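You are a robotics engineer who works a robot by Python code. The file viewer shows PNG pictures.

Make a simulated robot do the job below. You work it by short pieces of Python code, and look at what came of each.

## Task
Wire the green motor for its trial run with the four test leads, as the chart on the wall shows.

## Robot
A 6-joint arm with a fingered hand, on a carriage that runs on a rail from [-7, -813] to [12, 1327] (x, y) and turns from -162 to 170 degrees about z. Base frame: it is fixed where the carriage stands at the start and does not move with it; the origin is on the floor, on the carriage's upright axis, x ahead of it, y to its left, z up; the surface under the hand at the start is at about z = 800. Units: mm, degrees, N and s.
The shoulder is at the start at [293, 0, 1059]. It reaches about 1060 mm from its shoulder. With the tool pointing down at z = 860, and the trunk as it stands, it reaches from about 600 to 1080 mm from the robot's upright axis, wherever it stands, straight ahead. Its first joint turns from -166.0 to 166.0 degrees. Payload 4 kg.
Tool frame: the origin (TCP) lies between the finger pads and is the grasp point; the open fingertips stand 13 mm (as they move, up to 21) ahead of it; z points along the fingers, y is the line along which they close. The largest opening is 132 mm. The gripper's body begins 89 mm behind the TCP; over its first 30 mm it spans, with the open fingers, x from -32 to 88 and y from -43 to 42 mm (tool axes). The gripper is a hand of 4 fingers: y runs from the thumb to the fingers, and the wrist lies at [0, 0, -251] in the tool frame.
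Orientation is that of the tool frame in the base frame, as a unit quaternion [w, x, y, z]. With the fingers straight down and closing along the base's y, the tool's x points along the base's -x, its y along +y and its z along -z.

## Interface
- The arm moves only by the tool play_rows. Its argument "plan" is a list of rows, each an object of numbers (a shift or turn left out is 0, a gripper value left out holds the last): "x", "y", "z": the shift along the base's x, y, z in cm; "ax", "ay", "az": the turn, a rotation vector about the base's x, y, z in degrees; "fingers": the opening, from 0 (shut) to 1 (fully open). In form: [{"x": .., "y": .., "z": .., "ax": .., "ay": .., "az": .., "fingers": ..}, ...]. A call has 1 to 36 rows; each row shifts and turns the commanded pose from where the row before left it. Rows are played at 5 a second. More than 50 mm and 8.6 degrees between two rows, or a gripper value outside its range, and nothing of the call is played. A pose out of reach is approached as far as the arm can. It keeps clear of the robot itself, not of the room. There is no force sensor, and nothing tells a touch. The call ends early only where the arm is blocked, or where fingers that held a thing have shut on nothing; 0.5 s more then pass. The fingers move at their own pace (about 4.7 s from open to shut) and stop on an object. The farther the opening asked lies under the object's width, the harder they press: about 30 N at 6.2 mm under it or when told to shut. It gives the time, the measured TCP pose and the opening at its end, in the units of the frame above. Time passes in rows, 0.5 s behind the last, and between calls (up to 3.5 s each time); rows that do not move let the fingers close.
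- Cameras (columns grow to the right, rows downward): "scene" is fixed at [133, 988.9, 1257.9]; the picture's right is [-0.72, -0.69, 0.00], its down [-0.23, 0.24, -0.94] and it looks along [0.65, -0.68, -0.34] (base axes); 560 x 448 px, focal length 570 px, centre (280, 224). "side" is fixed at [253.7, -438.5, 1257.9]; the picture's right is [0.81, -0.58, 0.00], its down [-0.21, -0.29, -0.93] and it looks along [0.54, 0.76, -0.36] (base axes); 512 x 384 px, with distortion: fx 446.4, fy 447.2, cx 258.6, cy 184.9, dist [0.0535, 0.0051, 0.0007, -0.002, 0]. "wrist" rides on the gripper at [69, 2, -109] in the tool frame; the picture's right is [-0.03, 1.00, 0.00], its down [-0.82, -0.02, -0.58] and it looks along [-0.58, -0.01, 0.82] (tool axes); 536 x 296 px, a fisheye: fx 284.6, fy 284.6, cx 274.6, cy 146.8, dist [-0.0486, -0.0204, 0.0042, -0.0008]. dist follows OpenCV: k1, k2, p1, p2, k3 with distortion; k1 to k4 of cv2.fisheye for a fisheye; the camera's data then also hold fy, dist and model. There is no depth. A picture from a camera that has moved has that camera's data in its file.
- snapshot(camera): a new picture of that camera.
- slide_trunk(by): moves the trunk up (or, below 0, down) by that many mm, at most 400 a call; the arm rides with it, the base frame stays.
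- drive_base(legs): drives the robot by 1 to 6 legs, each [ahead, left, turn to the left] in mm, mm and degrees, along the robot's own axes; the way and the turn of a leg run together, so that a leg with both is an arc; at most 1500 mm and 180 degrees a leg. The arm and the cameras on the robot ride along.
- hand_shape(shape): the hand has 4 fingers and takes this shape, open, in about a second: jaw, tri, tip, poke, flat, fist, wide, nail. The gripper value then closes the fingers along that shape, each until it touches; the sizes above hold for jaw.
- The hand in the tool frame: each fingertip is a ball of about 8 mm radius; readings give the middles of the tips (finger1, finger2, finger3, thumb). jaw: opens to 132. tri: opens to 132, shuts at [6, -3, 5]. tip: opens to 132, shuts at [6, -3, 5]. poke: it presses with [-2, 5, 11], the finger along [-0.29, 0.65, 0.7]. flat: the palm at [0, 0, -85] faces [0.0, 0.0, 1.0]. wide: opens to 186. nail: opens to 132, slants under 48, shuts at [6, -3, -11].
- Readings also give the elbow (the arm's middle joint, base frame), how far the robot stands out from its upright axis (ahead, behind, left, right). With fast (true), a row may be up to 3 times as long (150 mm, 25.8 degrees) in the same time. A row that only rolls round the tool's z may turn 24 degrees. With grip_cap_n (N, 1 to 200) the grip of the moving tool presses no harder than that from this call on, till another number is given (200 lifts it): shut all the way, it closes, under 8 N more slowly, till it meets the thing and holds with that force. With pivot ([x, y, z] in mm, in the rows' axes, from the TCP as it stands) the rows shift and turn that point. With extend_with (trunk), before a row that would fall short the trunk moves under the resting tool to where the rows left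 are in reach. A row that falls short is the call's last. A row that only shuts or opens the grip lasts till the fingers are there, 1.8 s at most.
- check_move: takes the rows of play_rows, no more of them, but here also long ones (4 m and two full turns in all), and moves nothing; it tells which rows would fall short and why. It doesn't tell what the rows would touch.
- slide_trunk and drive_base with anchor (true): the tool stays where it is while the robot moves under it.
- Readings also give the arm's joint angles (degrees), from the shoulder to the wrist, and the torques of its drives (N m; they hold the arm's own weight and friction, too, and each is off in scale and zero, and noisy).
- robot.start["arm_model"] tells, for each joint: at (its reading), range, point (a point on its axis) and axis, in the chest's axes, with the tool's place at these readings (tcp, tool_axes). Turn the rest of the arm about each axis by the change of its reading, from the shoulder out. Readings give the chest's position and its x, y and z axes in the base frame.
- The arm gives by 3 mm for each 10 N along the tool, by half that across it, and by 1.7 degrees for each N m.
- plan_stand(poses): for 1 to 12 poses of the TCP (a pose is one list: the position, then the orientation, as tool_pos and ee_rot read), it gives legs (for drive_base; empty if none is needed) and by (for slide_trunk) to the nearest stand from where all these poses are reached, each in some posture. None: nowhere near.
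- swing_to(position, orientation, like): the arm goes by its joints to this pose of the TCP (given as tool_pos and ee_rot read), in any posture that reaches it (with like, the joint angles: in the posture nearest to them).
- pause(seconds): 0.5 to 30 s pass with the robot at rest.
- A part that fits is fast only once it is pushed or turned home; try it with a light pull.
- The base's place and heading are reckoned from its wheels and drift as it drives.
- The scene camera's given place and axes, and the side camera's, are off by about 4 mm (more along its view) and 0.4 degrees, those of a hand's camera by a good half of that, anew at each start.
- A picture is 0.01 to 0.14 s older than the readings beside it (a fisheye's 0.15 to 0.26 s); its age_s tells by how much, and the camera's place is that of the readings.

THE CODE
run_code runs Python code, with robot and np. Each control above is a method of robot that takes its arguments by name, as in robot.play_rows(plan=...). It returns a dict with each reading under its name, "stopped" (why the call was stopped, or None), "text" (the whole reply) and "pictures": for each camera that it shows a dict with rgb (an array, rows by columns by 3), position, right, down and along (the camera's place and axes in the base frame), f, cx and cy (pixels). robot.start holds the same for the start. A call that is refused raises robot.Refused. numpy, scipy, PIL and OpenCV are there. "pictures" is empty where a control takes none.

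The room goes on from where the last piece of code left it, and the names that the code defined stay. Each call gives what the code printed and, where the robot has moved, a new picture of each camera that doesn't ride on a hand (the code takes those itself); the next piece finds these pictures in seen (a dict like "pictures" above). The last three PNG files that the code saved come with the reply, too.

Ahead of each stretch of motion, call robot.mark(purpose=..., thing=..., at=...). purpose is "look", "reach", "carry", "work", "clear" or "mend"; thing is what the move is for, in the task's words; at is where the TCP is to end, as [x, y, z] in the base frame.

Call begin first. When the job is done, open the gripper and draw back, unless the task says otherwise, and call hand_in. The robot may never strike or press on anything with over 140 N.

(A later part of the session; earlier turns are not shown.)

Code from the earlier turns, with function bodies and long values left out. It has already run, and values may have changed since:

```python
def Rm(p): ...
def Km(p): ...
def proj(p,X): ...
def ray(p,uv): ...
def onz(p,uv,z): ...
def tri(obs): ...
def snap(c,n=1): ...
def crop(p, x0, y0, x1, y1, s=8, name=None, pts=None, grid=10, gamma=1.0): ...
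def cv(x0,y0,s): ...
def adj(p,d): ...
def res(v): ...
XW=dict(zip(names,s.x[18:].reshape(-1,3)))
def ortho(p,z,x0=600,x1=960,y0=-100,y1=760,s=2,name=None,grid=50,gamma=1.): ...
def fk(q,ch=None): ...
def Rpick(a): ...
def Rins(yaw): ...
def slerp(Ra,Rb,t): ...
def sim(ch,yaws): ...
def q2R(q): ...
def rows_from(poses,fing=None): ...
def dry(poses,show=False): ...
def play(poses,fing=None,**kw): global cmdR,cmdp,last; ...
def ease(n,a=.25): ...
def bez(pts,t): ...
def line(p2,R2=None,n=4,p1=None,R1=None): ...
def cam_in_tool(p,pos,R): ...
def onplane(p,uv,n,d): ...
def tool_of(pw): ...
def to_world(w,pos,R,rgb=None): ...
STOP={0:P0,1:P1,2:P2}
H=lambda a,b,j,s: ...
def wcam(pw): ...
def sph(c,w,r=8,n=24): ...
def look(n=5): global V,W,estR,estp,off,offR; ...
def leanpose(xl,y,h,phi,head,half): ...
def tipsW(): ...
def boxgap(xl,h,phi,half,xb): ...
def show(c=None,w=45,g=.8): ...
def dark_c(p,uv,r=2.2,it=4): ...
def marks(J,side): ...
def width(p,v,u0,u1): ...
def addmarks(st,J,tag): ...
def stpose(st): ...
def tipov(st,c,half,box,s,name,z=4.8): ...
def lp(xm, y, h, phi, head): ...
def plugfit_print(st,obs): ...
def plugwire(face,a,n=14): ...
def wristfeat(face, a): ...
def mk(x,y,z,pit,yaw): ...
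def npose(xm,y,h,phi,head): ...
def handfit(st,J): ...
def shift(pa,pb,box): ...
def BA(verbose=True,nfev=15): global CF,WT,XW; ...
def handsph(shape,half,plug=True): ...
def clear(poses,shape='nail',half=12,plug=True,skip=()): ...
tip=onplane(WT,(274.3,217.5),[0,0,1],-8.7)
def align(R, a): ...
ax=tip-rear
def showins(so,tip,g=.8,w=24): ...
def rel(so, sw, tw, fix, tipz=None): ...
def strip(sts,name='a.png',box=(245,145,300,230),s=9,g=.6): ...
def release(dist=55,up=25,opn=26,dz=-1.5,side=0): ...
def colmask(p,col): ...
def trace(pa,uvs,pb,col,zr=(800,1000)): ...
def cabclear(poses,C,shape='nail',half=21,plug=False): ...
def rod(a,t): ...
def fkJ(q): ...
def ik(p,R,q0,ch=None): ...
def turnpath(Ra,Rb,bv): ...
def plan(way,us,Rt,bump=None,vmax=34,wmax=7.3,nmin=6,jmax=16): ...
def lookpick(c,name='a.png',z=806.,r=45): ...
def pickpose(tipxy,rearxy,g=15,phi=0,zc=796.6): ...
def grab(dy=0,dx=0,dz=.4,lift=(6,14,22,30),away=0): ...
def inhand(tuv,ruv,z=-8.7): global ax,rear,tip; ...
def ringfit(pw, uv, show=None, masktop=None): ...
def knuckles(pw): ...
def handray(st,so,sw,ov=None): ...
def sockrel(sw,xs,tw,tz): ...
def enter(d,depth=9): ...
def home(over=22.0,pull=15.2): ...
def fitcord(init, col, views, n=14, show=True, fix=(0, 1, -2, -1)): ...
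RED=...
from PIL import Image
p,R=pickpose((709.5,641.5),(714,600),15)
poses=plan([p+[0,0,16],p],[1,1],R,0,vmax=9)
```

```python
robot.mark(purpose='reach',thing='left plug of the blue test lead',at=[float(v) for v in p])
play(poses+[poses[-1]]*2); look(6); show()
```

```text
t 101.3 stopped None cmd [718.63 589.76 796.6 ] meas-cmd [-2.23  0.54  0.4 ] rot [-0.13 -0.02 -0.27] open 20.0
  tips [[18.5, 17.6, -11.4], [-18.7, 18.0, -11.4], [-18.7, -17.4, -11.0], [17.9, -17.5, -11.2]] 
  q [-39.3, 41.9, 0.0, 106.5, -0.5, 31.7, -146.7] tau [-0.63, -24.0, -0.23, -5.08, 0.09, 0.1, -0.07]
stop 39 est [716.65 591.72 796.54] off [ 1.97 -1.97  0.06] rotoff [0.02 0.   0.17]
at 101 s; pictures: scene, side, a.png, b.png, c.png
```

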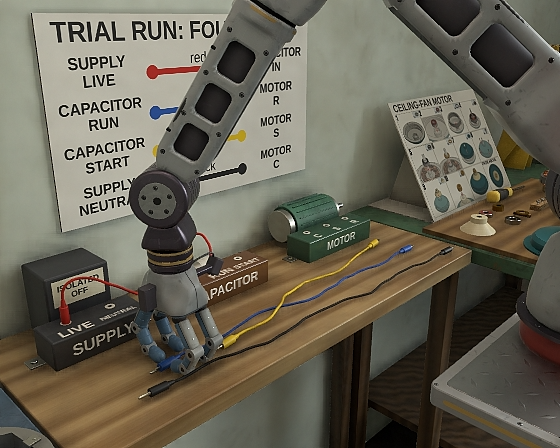

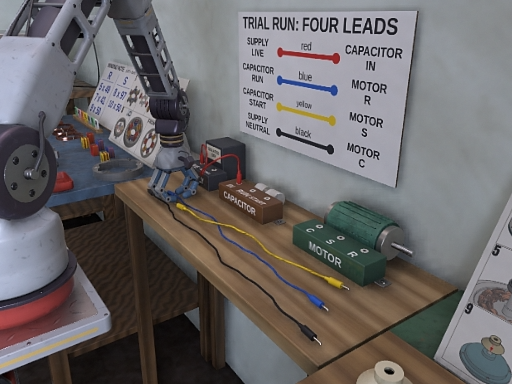

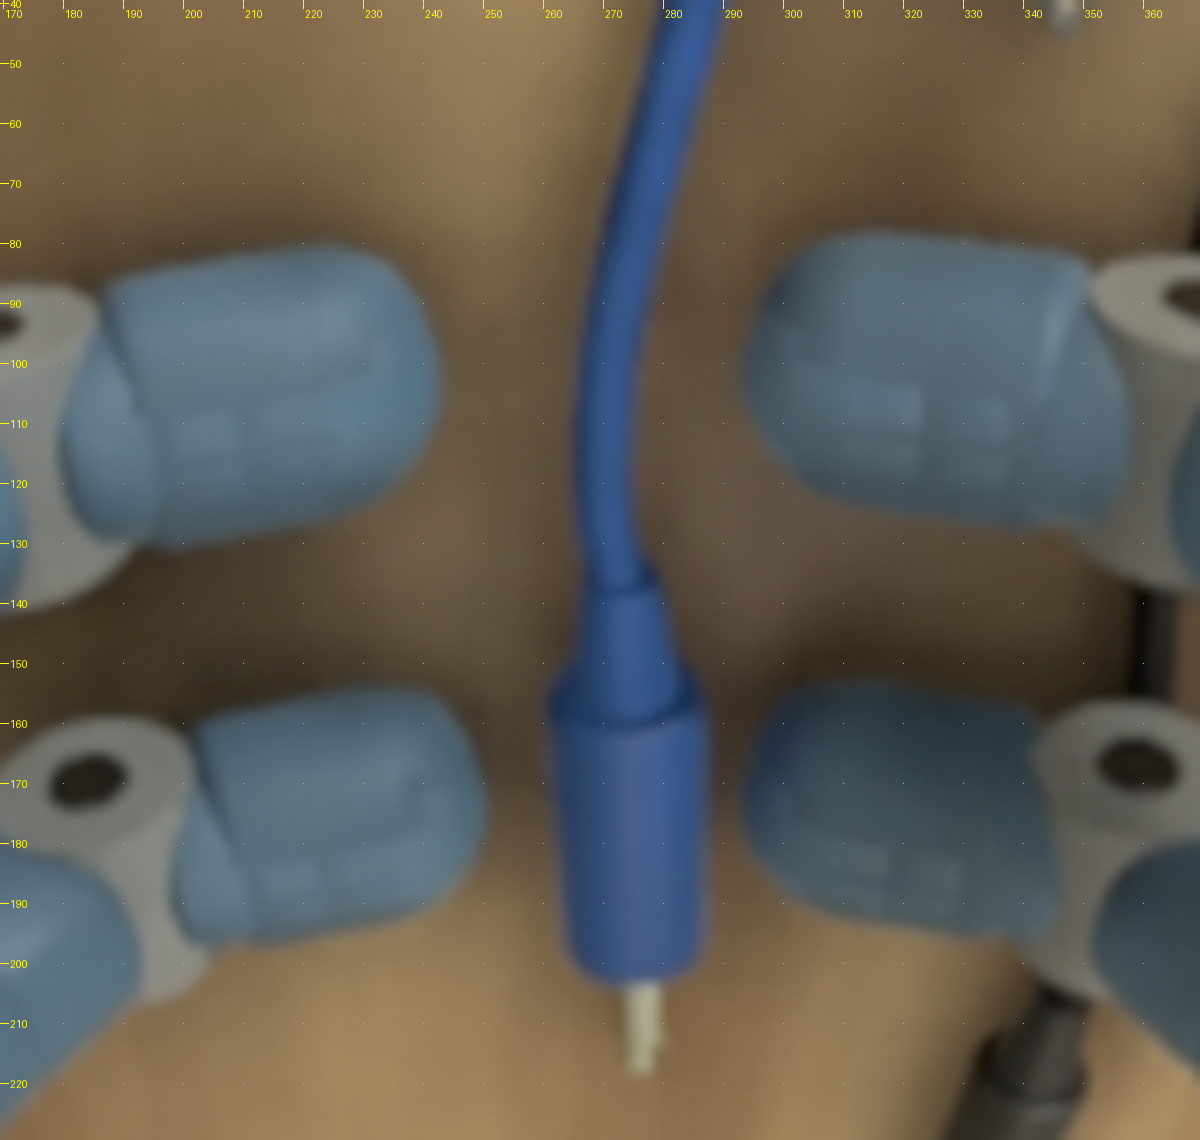

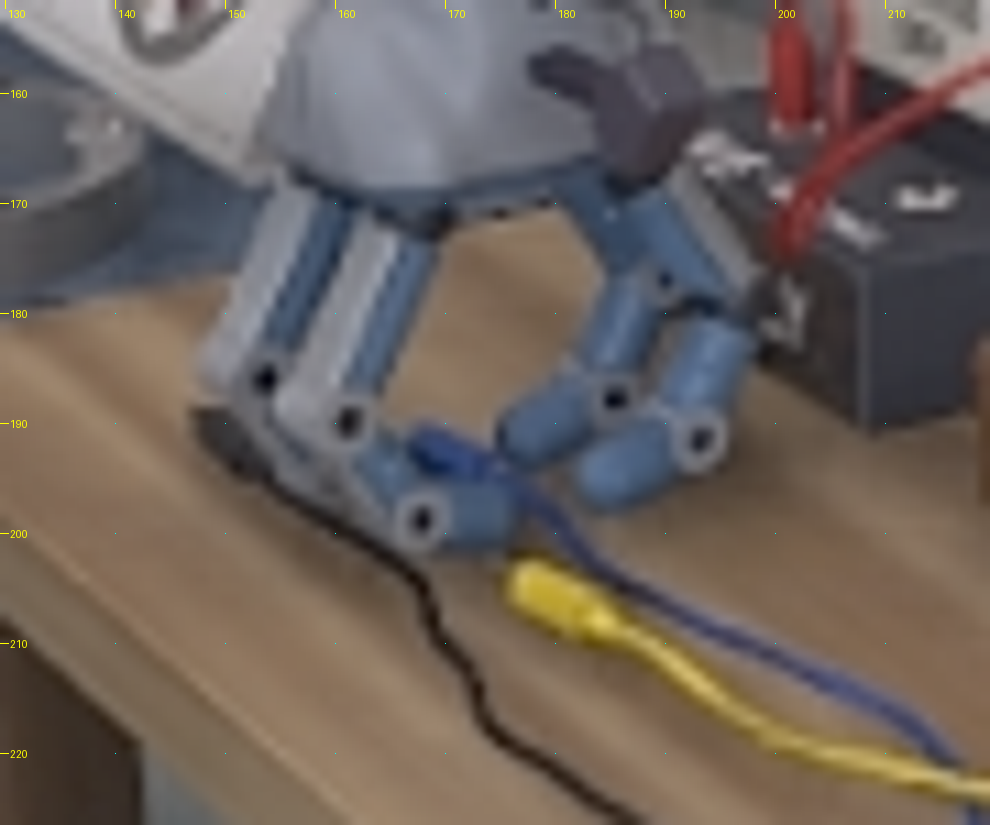

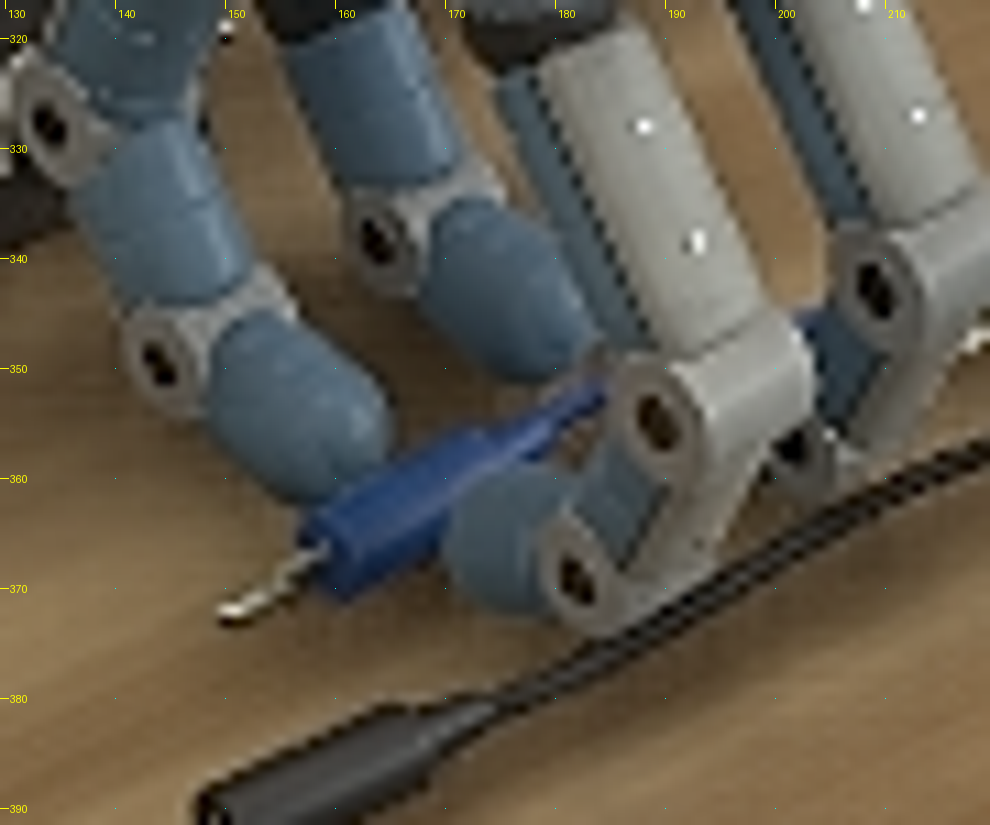

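```python
robot.mark(purpose='carry',thing='left plug of the blue test lead, to CAPACITOR RUN',at=[float(v) for v in XW['RUN']+[9,0,64]])
poses=grab(1.0,0); play(poses+[poses[-1]],0.0,grip_cap_n=5); look(6); show()
```

```text
t 103.9 stopped None cmd [717.63 589.65 827.  ] meas-cmd [-0.03 -0.45 -1.  ] rot [ 0.03 -0.01 -0.27] open 2.4
  tips [[18.0, 6.2, -10.3], [-18.5, 12.0, -11.0], [-18.8, -10.7, -10.6], [18.2, -8.2, -10.1]] 
  q [-39.3, 38.8, 0.0, 106.5, -0.3, 34.9, -146.8] tau [-0.09, -24.33, -0.67, -6.21, 0.18, 0.08, -0.01]
stop 40 est [717.41 590.97 826.4 ] off [ 0.22 -1.32  0.6 ] rotoff [ 0.06 -0.04  0.29]
at 104 s; pictures: scene, side, a.png, b.png, c.png
```

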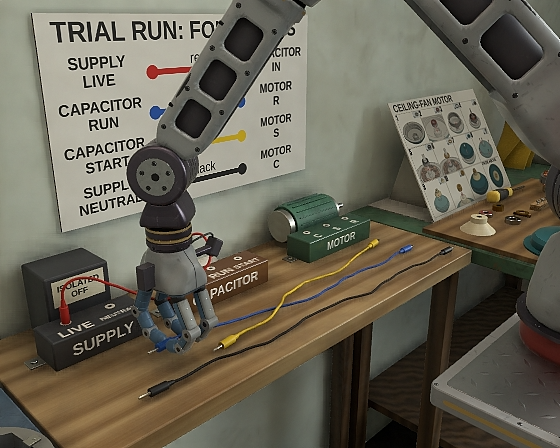

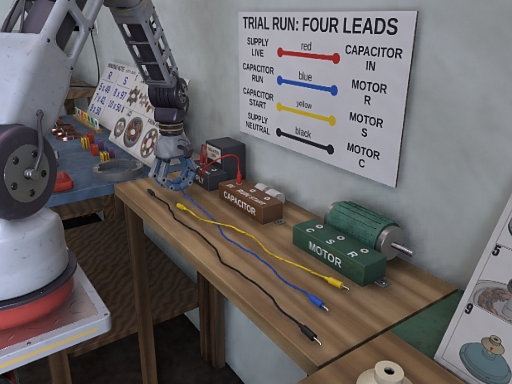

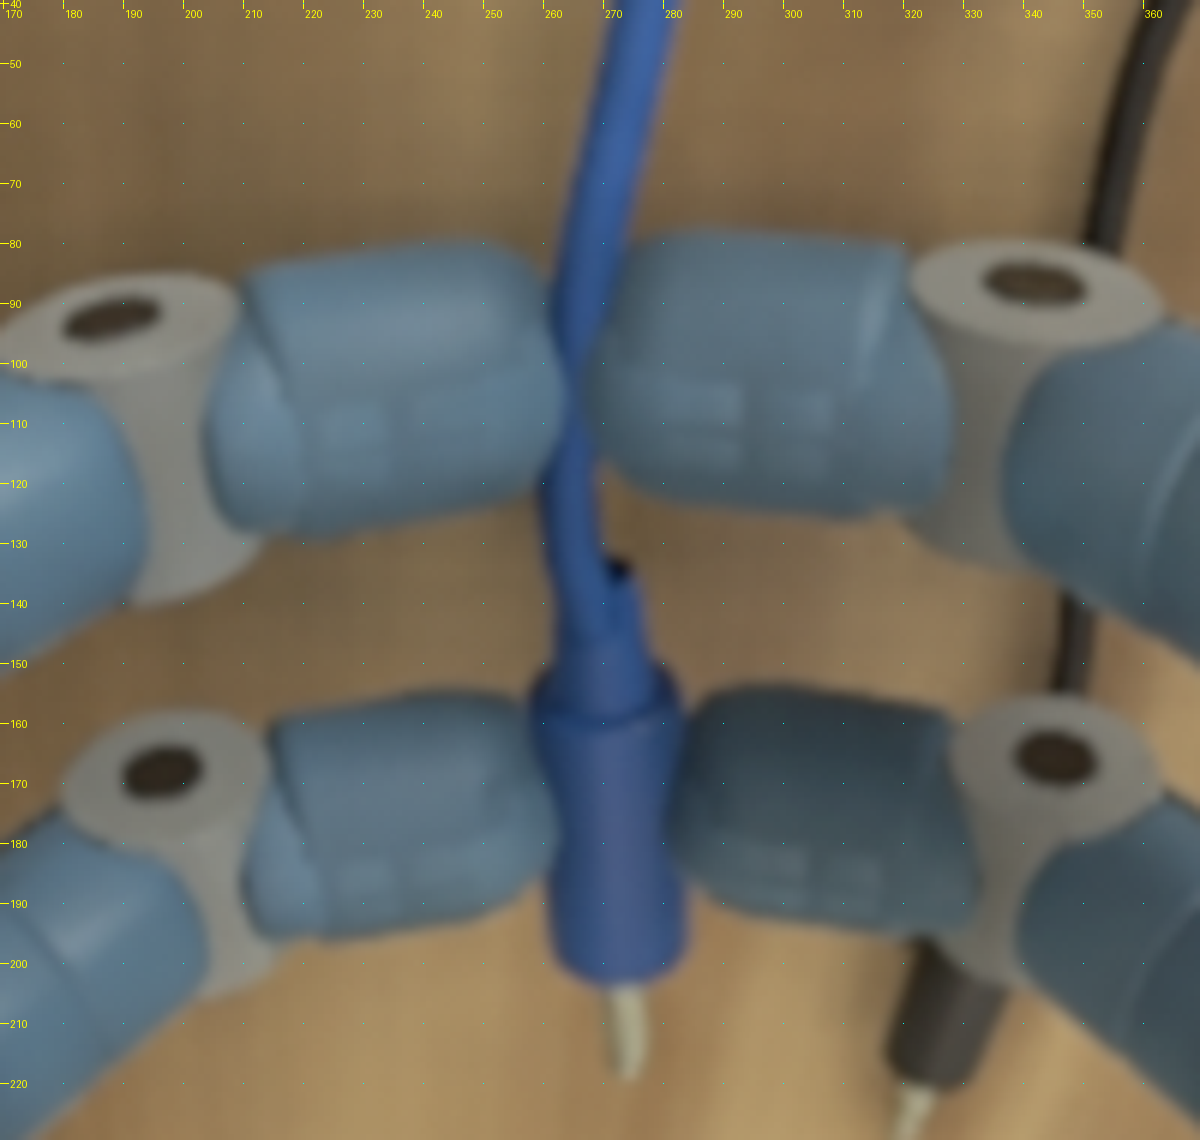

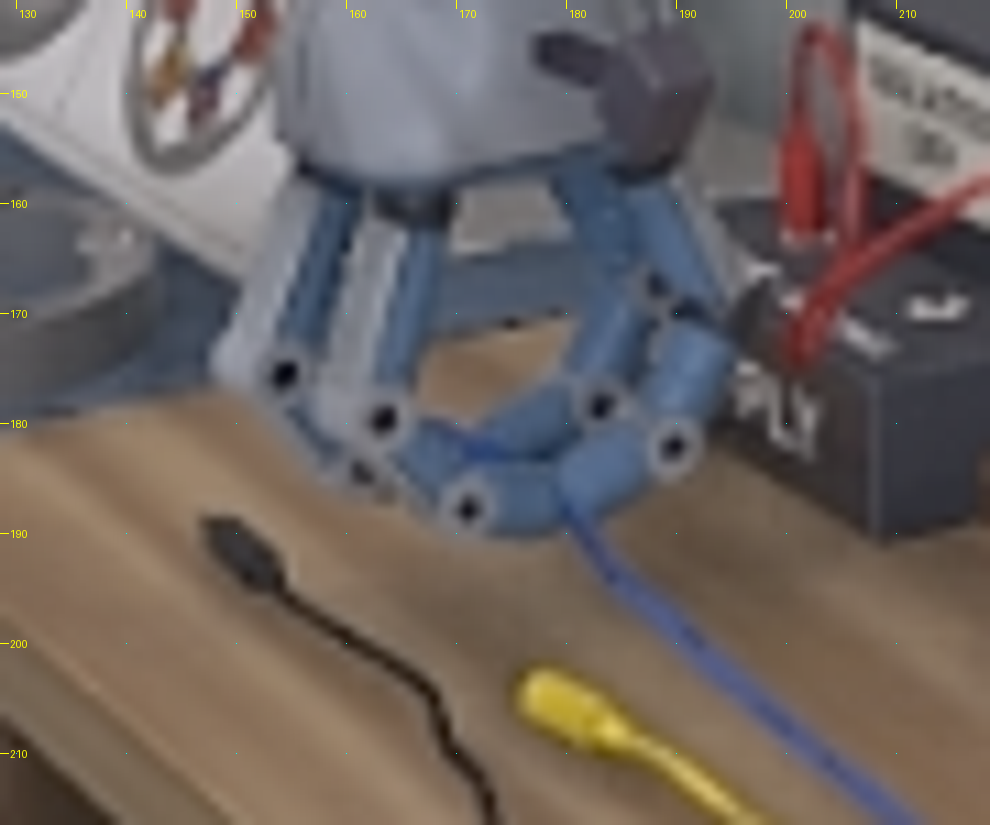

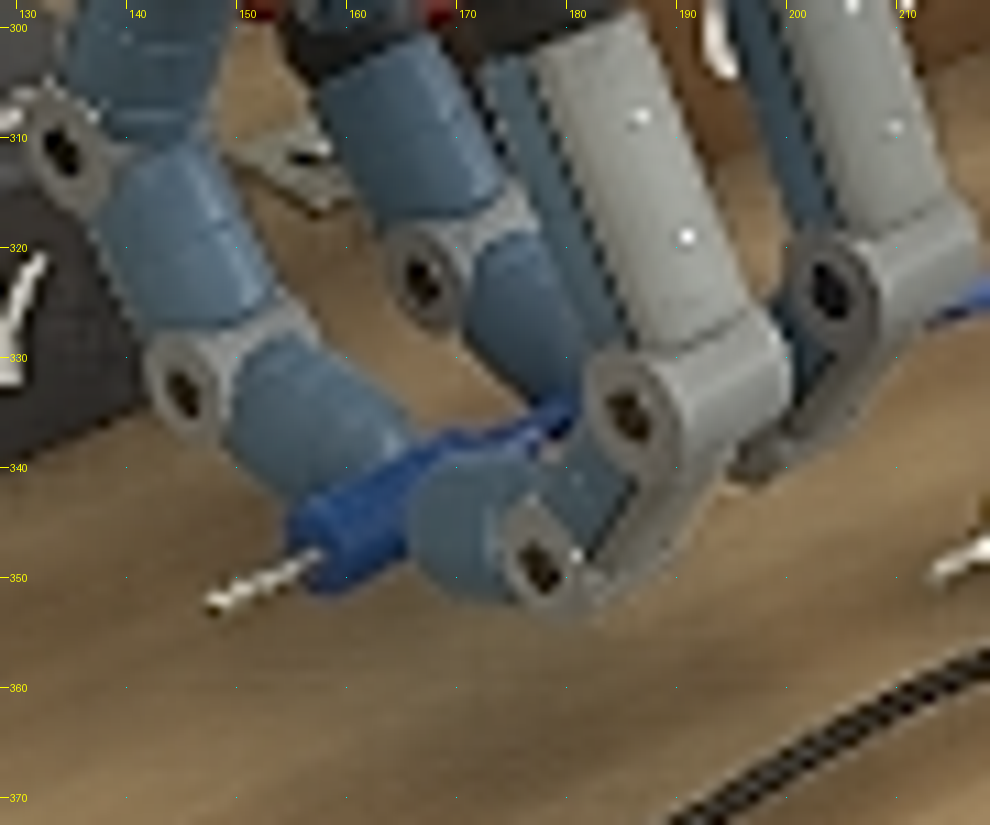

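```python
inhand((274.5,218.3),(270.3,156))
print(np.round(RED))
crop(V['side'],170,120,290,210,8,'a.png',gamma=.8)
crop(V['wrist'],0,0,536,296,2,'b.png',grid=20,gamma=.8)
ortho(CF['side'],802,name='c.png',s=1.5)
for s in range(30,41): print(s, np.round(tool_of(STOP[s]['wrist'])[0]))
```

```text
tip [-51.68   0.93  -8.7 ] rear [-9.05 -0.05 -8.7 ]
[[850. 682. 845.]
 [850. 682. 880.]
 [851. 679. 903.]
 [842. 640. 900.]
 [781. 562. 863.]
 [777. 558. 865.]
 [783. 566. 866.]
 [791. 559. 879.]
 [823. 513. 907.]
 [848. 480. 882.]
 [848. 480. 845.]]
30 [739. 658. 796.]
31 [738. 657. 828.]
32 [860. 686. 906.]
33 [859. 686. 896.]
34 [859. 686. 884.]
35 [859. 686. 875.]
36 [860. 686. 876.]
37 [785. 697. 898.]
38 [710. 594. 827.]
39 [717. 592. 797.]
40 [717. 591. 826.]
at 104 s; pictures: a.png, b.png, c.png
```

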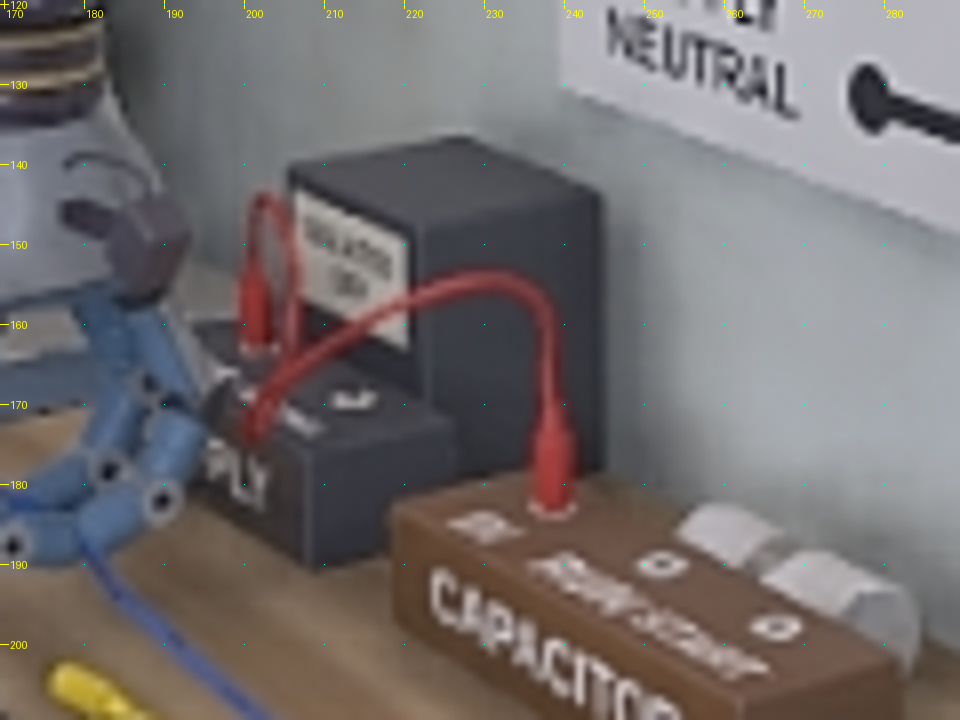

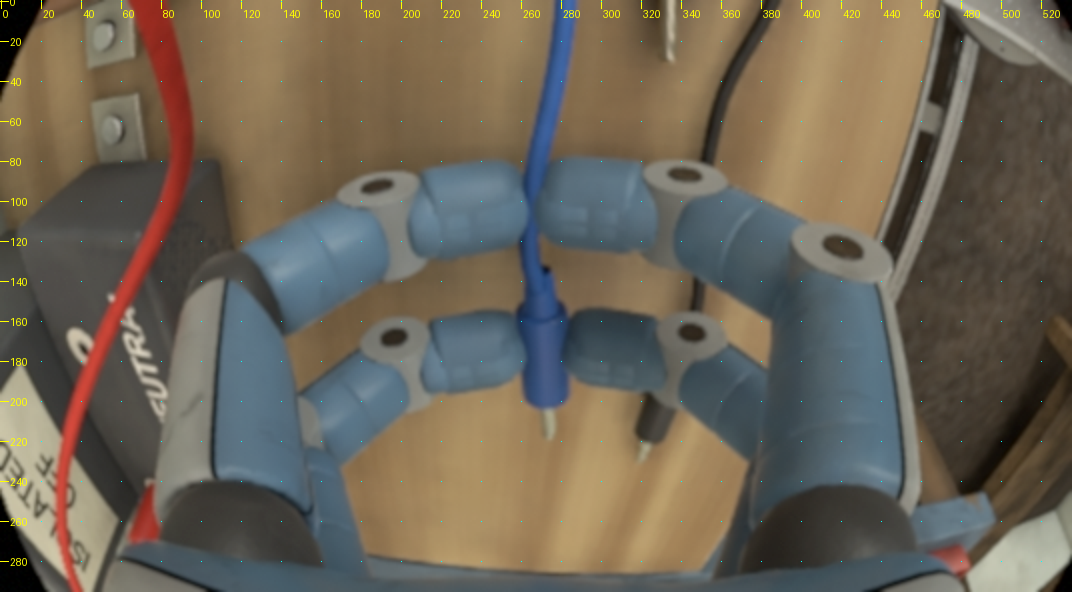

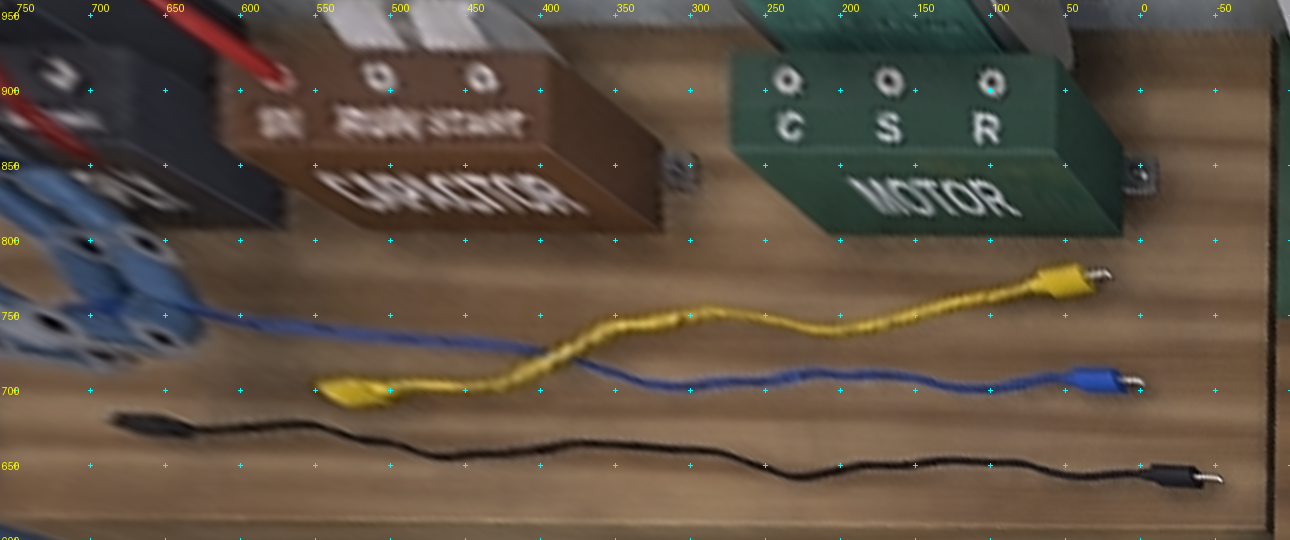

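```python
views=[dict(CF['scene'],rgb=STOP[39]['scene']['rgb']),dict(CF['side'],rgb=STOP[40]['side']['rgb'])]+[wcam(STOP[s]['wrist']) for s in (38,39,40)]
init=[[850,682,845],[850,682,880],[851,676,905],[842,640,900],[820,605,880],[790,565,863],[778,525,866],[795,490,893],[828,481,913],[848,480,882],[848,480,845]]
D,X=fitcord(init,'red',views)
crop(views[1],170,120,290,210,8,'a.png',gamma=.8,pts=proj(views[1],X[::2]))
crop(views[0],50,215,240,335,6,'b.png',gamma=.8,pts=proj(views[0],X[::2]))
w37=wcam(STOP[37]['wrist'])
Image.fromarray(np.vstack([np.array(crop(w,0,0,536,296,2,None,grid=0,gamma=.8,pts=proj(w,X[::2]))) for w in (w37,views[2])])).save('c.png')
```

```text
[[850, 682, 845], [850, 682, 880], [849, 672, 906], [844, 643, 899], [820, 605, 881], [794, 574, 856], [766, 531, 875], [778, 512, 909], [823, 494, 910], [848, 480, 882], [848, 480, 845]] length 422
at 104 s; pictures: a.png, b.png, c.png
```

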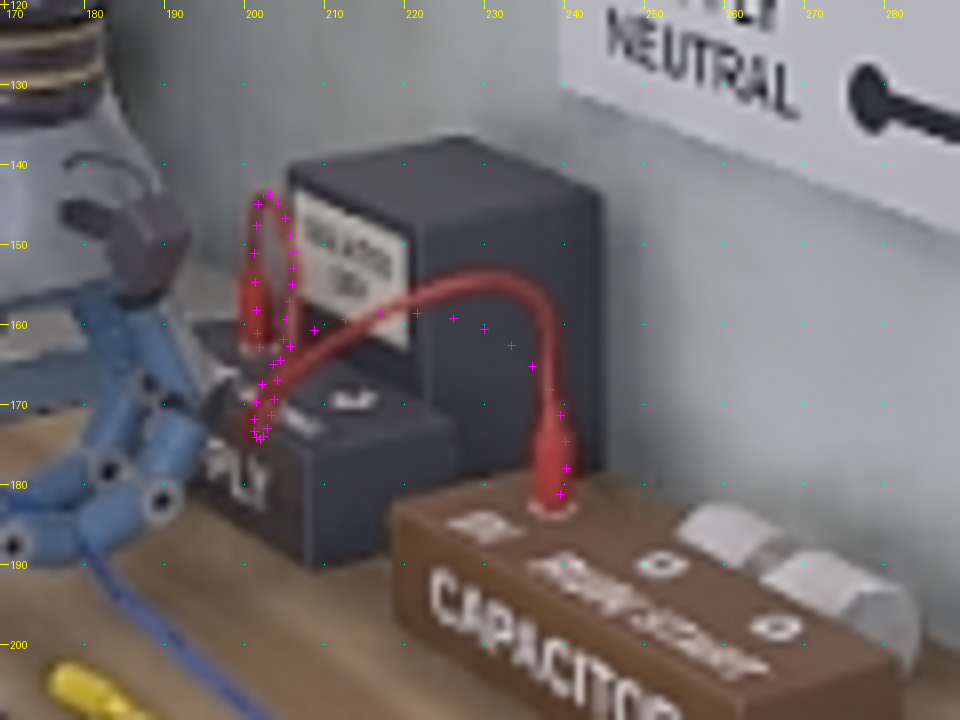

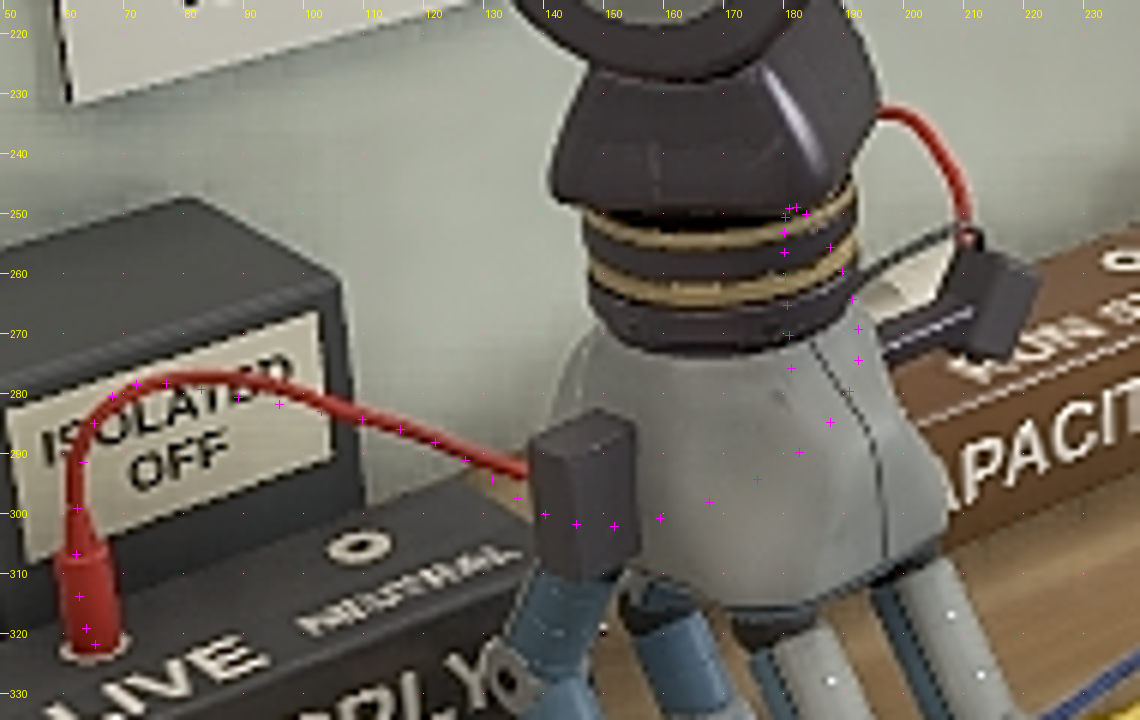

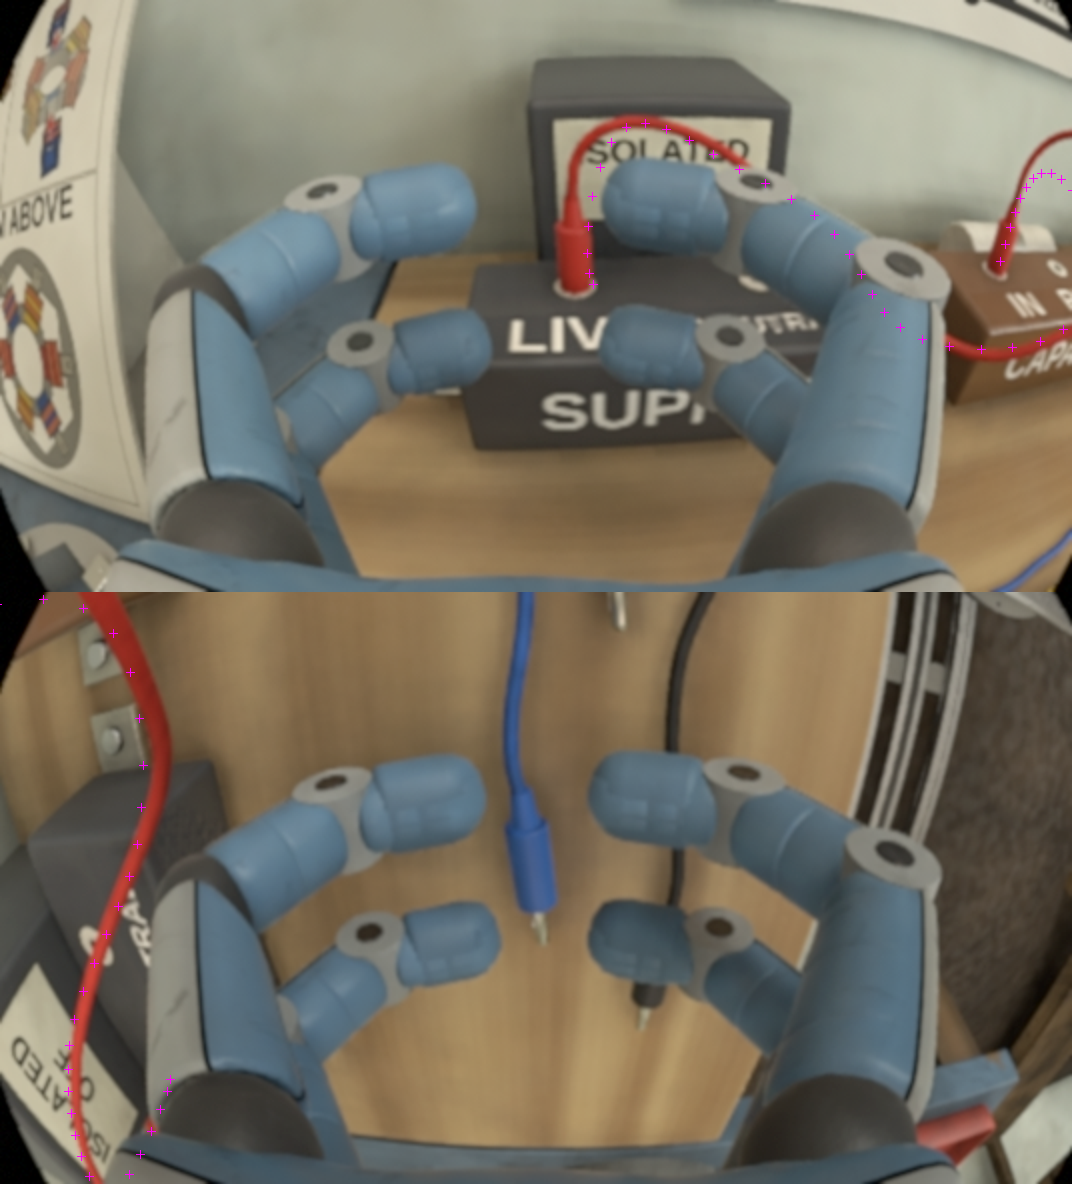

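```python
ps=dict(CF['side'],rgb=STOP[40]['side']['rgb'])
Image.fromarray(np.hstack([np.array(crop(STOP[s]['scene'],130,215,240,320,5,None,gamma=.8)) for s in (37,38,40)])).save('a.png')
for s in (37,40):
    pc=dict(CF['scene'],rgb=STOP[s]['scene']['rgb']); print(s)
    trace(ps,[(237.5,161),(235,156.3),(230,154),(224,155),(218,158.3),(212,162.3),(206,167),(202,171.5)],pc,'red',(830,960))
```

```text
37
[920. 596. 860.] 0.18
[934. 632. 863.] 0.25
[918. 634. 872.] 0.25
[888. 617. 879.] 0.17
[864. 611. 875.] 0.01
[876. 669. 846.] 0.24
[796. 559. 877.] 0.01
[789. 569. 863.] 0.22
40
[920. 596. 860.] 0.18
[934. 632. 863.] 0.25
[918. 634. 872.] 0.25
[909. 653. 866.] 0.16
[862. 607. 876.] 0.18
[878. 671. 844.] 0.25
[761. 495. 902.] 0.19
[791. 574. 861.] 0.02
at 104 s; pictures: a.png
```

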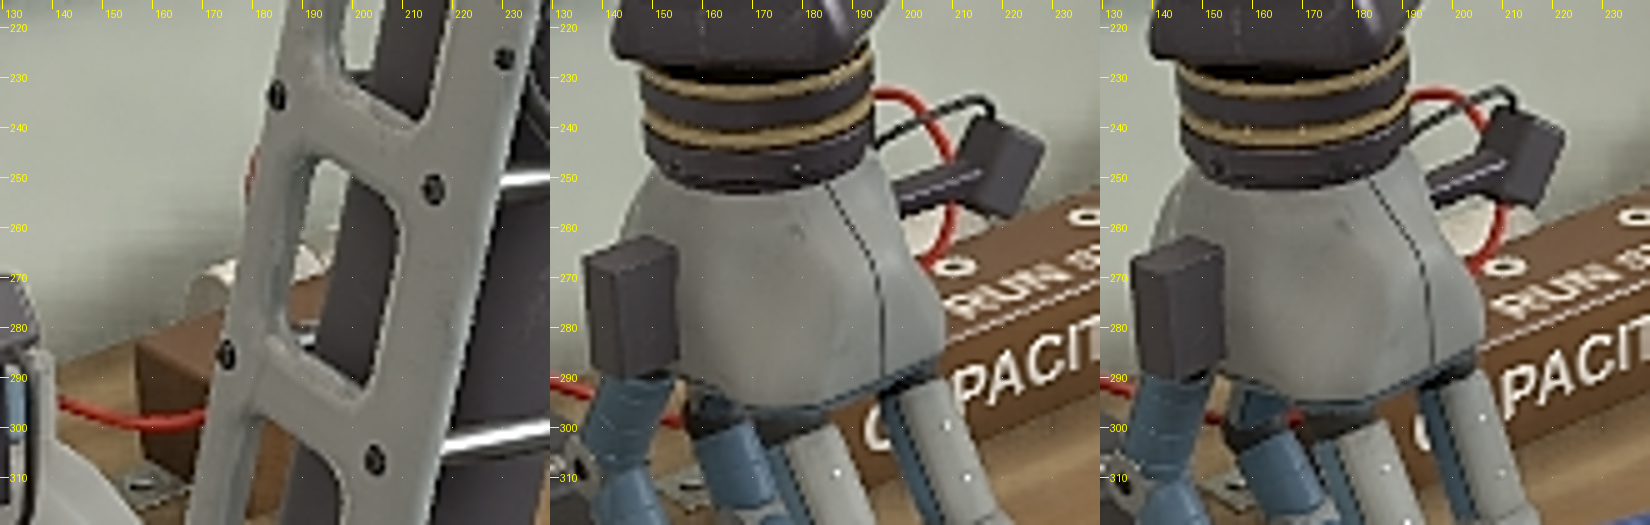

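```python
pc=dict(CF['scene'],rgb=STOP[40]['scene']['rgb'])
A=trace(ps,[(230,154),(224,155),(218,158.3),(212,162.3),(206,167),(203,170)],pc,'red',(886,960))
RED=np.array([[850,682,845],[850,682,880],[849,672,906],[844,643,900],[820,605,881],[791,572,861],[768,535,868],[761,495,902],[775,483,922],[800,478,931],[830,478,922],[846,480,900],[848,480,880],[848,480,845]],float)
so='RUN'
for yaw in (-15,-5,5,15,25):
    Rt=align(Rins(yaw),ax); tgt=XW[so]+[0,0,15]-Rt@tip+[2,2.5,0]
    poses=plan([[700,520,862],[735,425,905],tgt],[.25,.8,1],Rt); print(yaw,tgt); dry(poses); cabclear(poses+[(tgt-[0,0,30],Rt)],RED,half=11)
```

```text
[817. 471. 931.] 0.22
[800. 471. 932.] 0.03
[846. 581. 886.] 0.0
[815. 560. 886.] 0.0
[761. 495. 902.] 0.19
[733. 459. 910.] 0.0
bump -0.3
-15 [857.58 418.64 911.58]
rows 20 maxstep mm 30.5 deg 6.9 jstep [ 4.  3.  3. 12.  6. 10.] margin [111.  66.   8.  35.  24.  25.] end [ -36.   52.  128. -129.   90.  -89.]
cord [12, 17, 22, 25, 28, 29, 29, 29, 29, 30, 32, 34, 33, 32, 24, 9, -1, -8, -10, -10, 2]
bump -0.4
-5 [857.89 420.13 911.58]
rows 21 maxstep mm 29.7 deg 6.8 jstep [ 4.  3.  3. 12.  6. 10.] margin [111.  66.   4.  21.  20.  25.] end [ -32.   52.  133. -143.   94.  -86.]
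cord [12, 17, 22, 25, 28, 29, 30, 31, 30, 31, 32, 35, 37, 37, 36, 28, 16, 2, -7, -9, -8, 10]
bump -0.6
5 [857.93 421.65 911.58]
rows 21 maxstep mm 29.7 deg 7.0 jstep [ 6.  3.  3. 12.  7. 11.] margin [110.  66.   1.   5.  16.  25.] end [ -26.   52.  136. -159.   97.  -86.]
cord [12, 18, 22, 26, 29, 31, 32, 32, 32, 32, 33, 35, 38, 39, 38, 30, 21, 10, 0, -4, -4, 16]
bump -0.5
15 [857.71 423.15 911.58]
rows 22 maxstep mm 29.7 deg 7.0 jstep [ 6.  3.  4. 13.  8. 11.] margin [112.  66.  -4. -12.  13.  25.] end [ -19.   52.  137. -176.   99.  -88.]
cord [12, 17, 22, 26, 28, 30, 31, 31, 31, 32, 34, 37, 41, 44, 46, 43, 36, 29, 20, 10, 4, 3, 22]
bump -0.5
25 [857.24 424.59 911.58]
rows 23 maxstep mm 29.5 deg 7.0 jstep [ 5.  3.  5. 13.  9. 11.] margin [115.  66.  -7. -29.  12.  25.] end [ -12.   52.  137. -193.   98.  -91.]
cord [12, 17, 22, 25, 27, 29, 30, 31, 31, 32, 34, 37, 41, 45, 49, 51, 48, 41, 33, 25, 19, 14, 13, 26]
at 104 s; pictures: none, as the robot has not moved
```

```python
yaw=1
Rt=align(Rins(yaw),ax); tgt=XW[so]+[0,0,13]-Rt@tip+[2.5,2.2,1]
poses=plan([[706,520,860],[760,424,908],tgt],[.25,.8,1],Rt); print(yaw,tgt); rows=dry(poses,True); cabclear(poses,RED,half=11); clear(poses)
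print(robot.check_move(plan=rows)['text'])
```

```text
bump -0.4
1 [858.45 420.74 910.58]
rows 20 maxstep mm 26.5 deg 7.0 jstep [ 4.  3.  4. 13.  7. 10.] margin [113.  66.   3.  12.  19.  25.] end [ -28.   52.  135. -152.   96.  -86.]
[715. 585. 829.] [ 0.02 -0.02 -1.  ] [-0.12  0.99 -0.02] [ -39.   38.  108.   -3.   34. -145.]
[711. 575. 834.] [ 0.09 -0.05 -0.99] [-0.16  0.99 -0.06] [ -41.   36.  111.  -10.   31. -140.]
[708. 562. 840.] [ 0.17 -0.09 -0.98] [-0.19  0.97 -0.13] [ -42.   34.  114.  -22.   29. -130.]
[707. 551. 845.] [ 0.26 -0.13 -0.96] [-0.23  0.95 -0.2 ] [ -44.   33.  118.  -35.   29. -120.]
[706. 539. 851.] [ 0.34 -0.17 -0.93] [-0.26  0.93 -0.27] [ -46.   32.  120.  -47.   30. -110.]
[706. 528. 856.] [ 0.42 -0.21 -0.88] [-0.28  0.9  -0.35] [ -47.   31.  123.  -59.   32. -100.]
[706. 515. 862.] [ 0.5  -0.24 -0.83] [-0.3   0.85 -0.43] [-49.  31. 126. -70.  35. -92.]
[708. 503. 869.] [ 0.57 -0.27 -0.77] [-0.31  0.8  -0.51] [-50.  31. 129. -79.  39. -86.]
[712. 489. 875.] [ 0.64 -0.29 -0.71] [-0.32  0.74 -0.59] [-51.  31. 131. -87.  43. -82.]
[717. 476. 882.] [ 0.71 -0.3  -0.64] [-0.32  0.67 -0.67] [-51.  32. 134. -94.  48. -79.]
[723. 463. 888.] [ 0.77 -0.29 -0.57] [-0.32  0.6  -0.74] [ -51.   33.  136. -101.   53.  -77.]
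[731. 450. 895.] [ 0.82 -0.28 -0.5 ] [-0.31  0.51 -0.8 ] [ -50.   34.  139. -107.   58.  -75.]
[739. 438. 900.] [ 0.87 -0.25 -0.42] [-0.29  0.43 -0.86] [ -48.   36.  141. -114.   64.  -74.]
[749. 429. 905.] [ 0.91 -0.22 -0.35] [-0.26  0.34 -0.9 ] [ -46.   38.  143. -120.   70.  -73.]
[761. 424. 908.] [ 0.95 -0.17 -0.27] [-0.22  0.26 -0.94] [ -44.   41.  144. -127.   77.  -74.]
[779. 423. 909.] [ 0.97 -0.12 -0.19] [-0.17  0.18 -0.97] [ -41.   44.  143. -133.   84.  -75.]
[801. 422. 910.] [ 0.99 -0.06 -0.11] [-0.11  0.11 -0.99] [ -37.   47.  142. -140.   90.  -78.]
[827. 421. 910.] [ 1.   -0.01 -0.04] [-0.04  0.06 -1.  ] [ -32.   50.  139. -147.   95.  -82.]
[850. 421. 911.] [ 1.    0.01 -0.01] [-0.01  0.03 -1.  ] [ -29.   52.  136. -151.   96.  -85.]
[858. 421. 911.] [ 1.    0.02 -0.  ] [-0.    0.02 -1.  ] [ -28.   52.  135. -152.   96.  -86.]
cord [12, 16, 19, 22, 23, 24, 24, 24, 22, 22, 23, 24, 22, 22, 19, 11, 2, -3, -6, -6]
clear 30.9tab78 34.3tab34 38.0tab34 41.3tab34 43.6tab76 45.2tab76 46.8tab76 48.5tab76 50.5tab76 52.9tab76 55.5tab76 58.2tab76 60.8tab76 62.7tab76 63.0tab76 47.2cap76 26.4cap76 18.3cap76 18.1cap76 18.0cap76
every row is in reach
fingertips at the last pose, as now bent (base frame): [[847.0, 414.0, 927.0], [846.0, 409.0, 891.0], [845.0, 432.0, 892.0], [847.0, 429.0, 928.0]]
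at 104 s; pictures: scene, side
```

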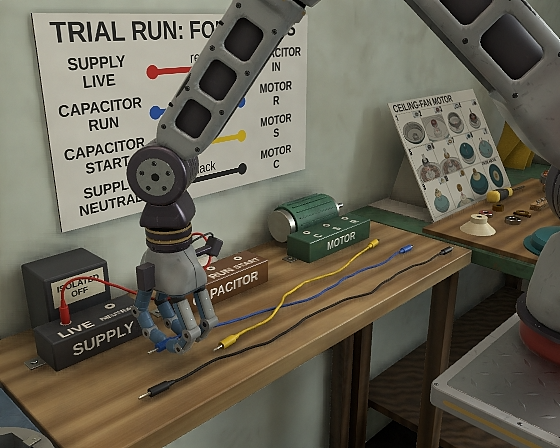

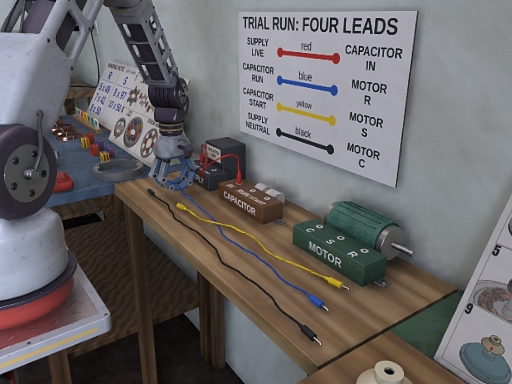

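```python
robot.mark(purpose='carry',thing='left plug of the blue test lead, to CAPACITOR RUN',at=[float(v) for v in tgt])
play(poses+[poses[-1]]*2,0.0); look(8); showins(so,tip); crop(V['wrist'],0,0,536,296,2,'c.png',grid=0,gamma=.8)
```

```text
t 108.5 stopped None cmd [858.45 420.74 910.58] meas-cmd [-1.35  0.76 -0.18] rot [ 0.15 -0.01  0.3 ] open 2.2
  tips [[18.2, 6.3, -11.0], [-17.7, 10.8, -10.4], [-18.8, -10.7, -10.6], [18.5, -8.1, -10.3]] 
  q [-28.7, 52.0, 0.0, 134.9, -152.5, 96.2, -85.4] tau [-0.16, -23.37, -0.72, -1.24, 0.04, 1.08, -0.01]
stop 41 est [856.36 422.22 908.41] off [ 2.09 -1.48  2.17] rotoff [-0.08 -0.04 -0.12]
scene origin 186 235
side origin 228 160
tip-socket by readings [ 0.38  3.74 11.83]
at 109 s; pictures: scene, side, a.png, b.png, c.png
```

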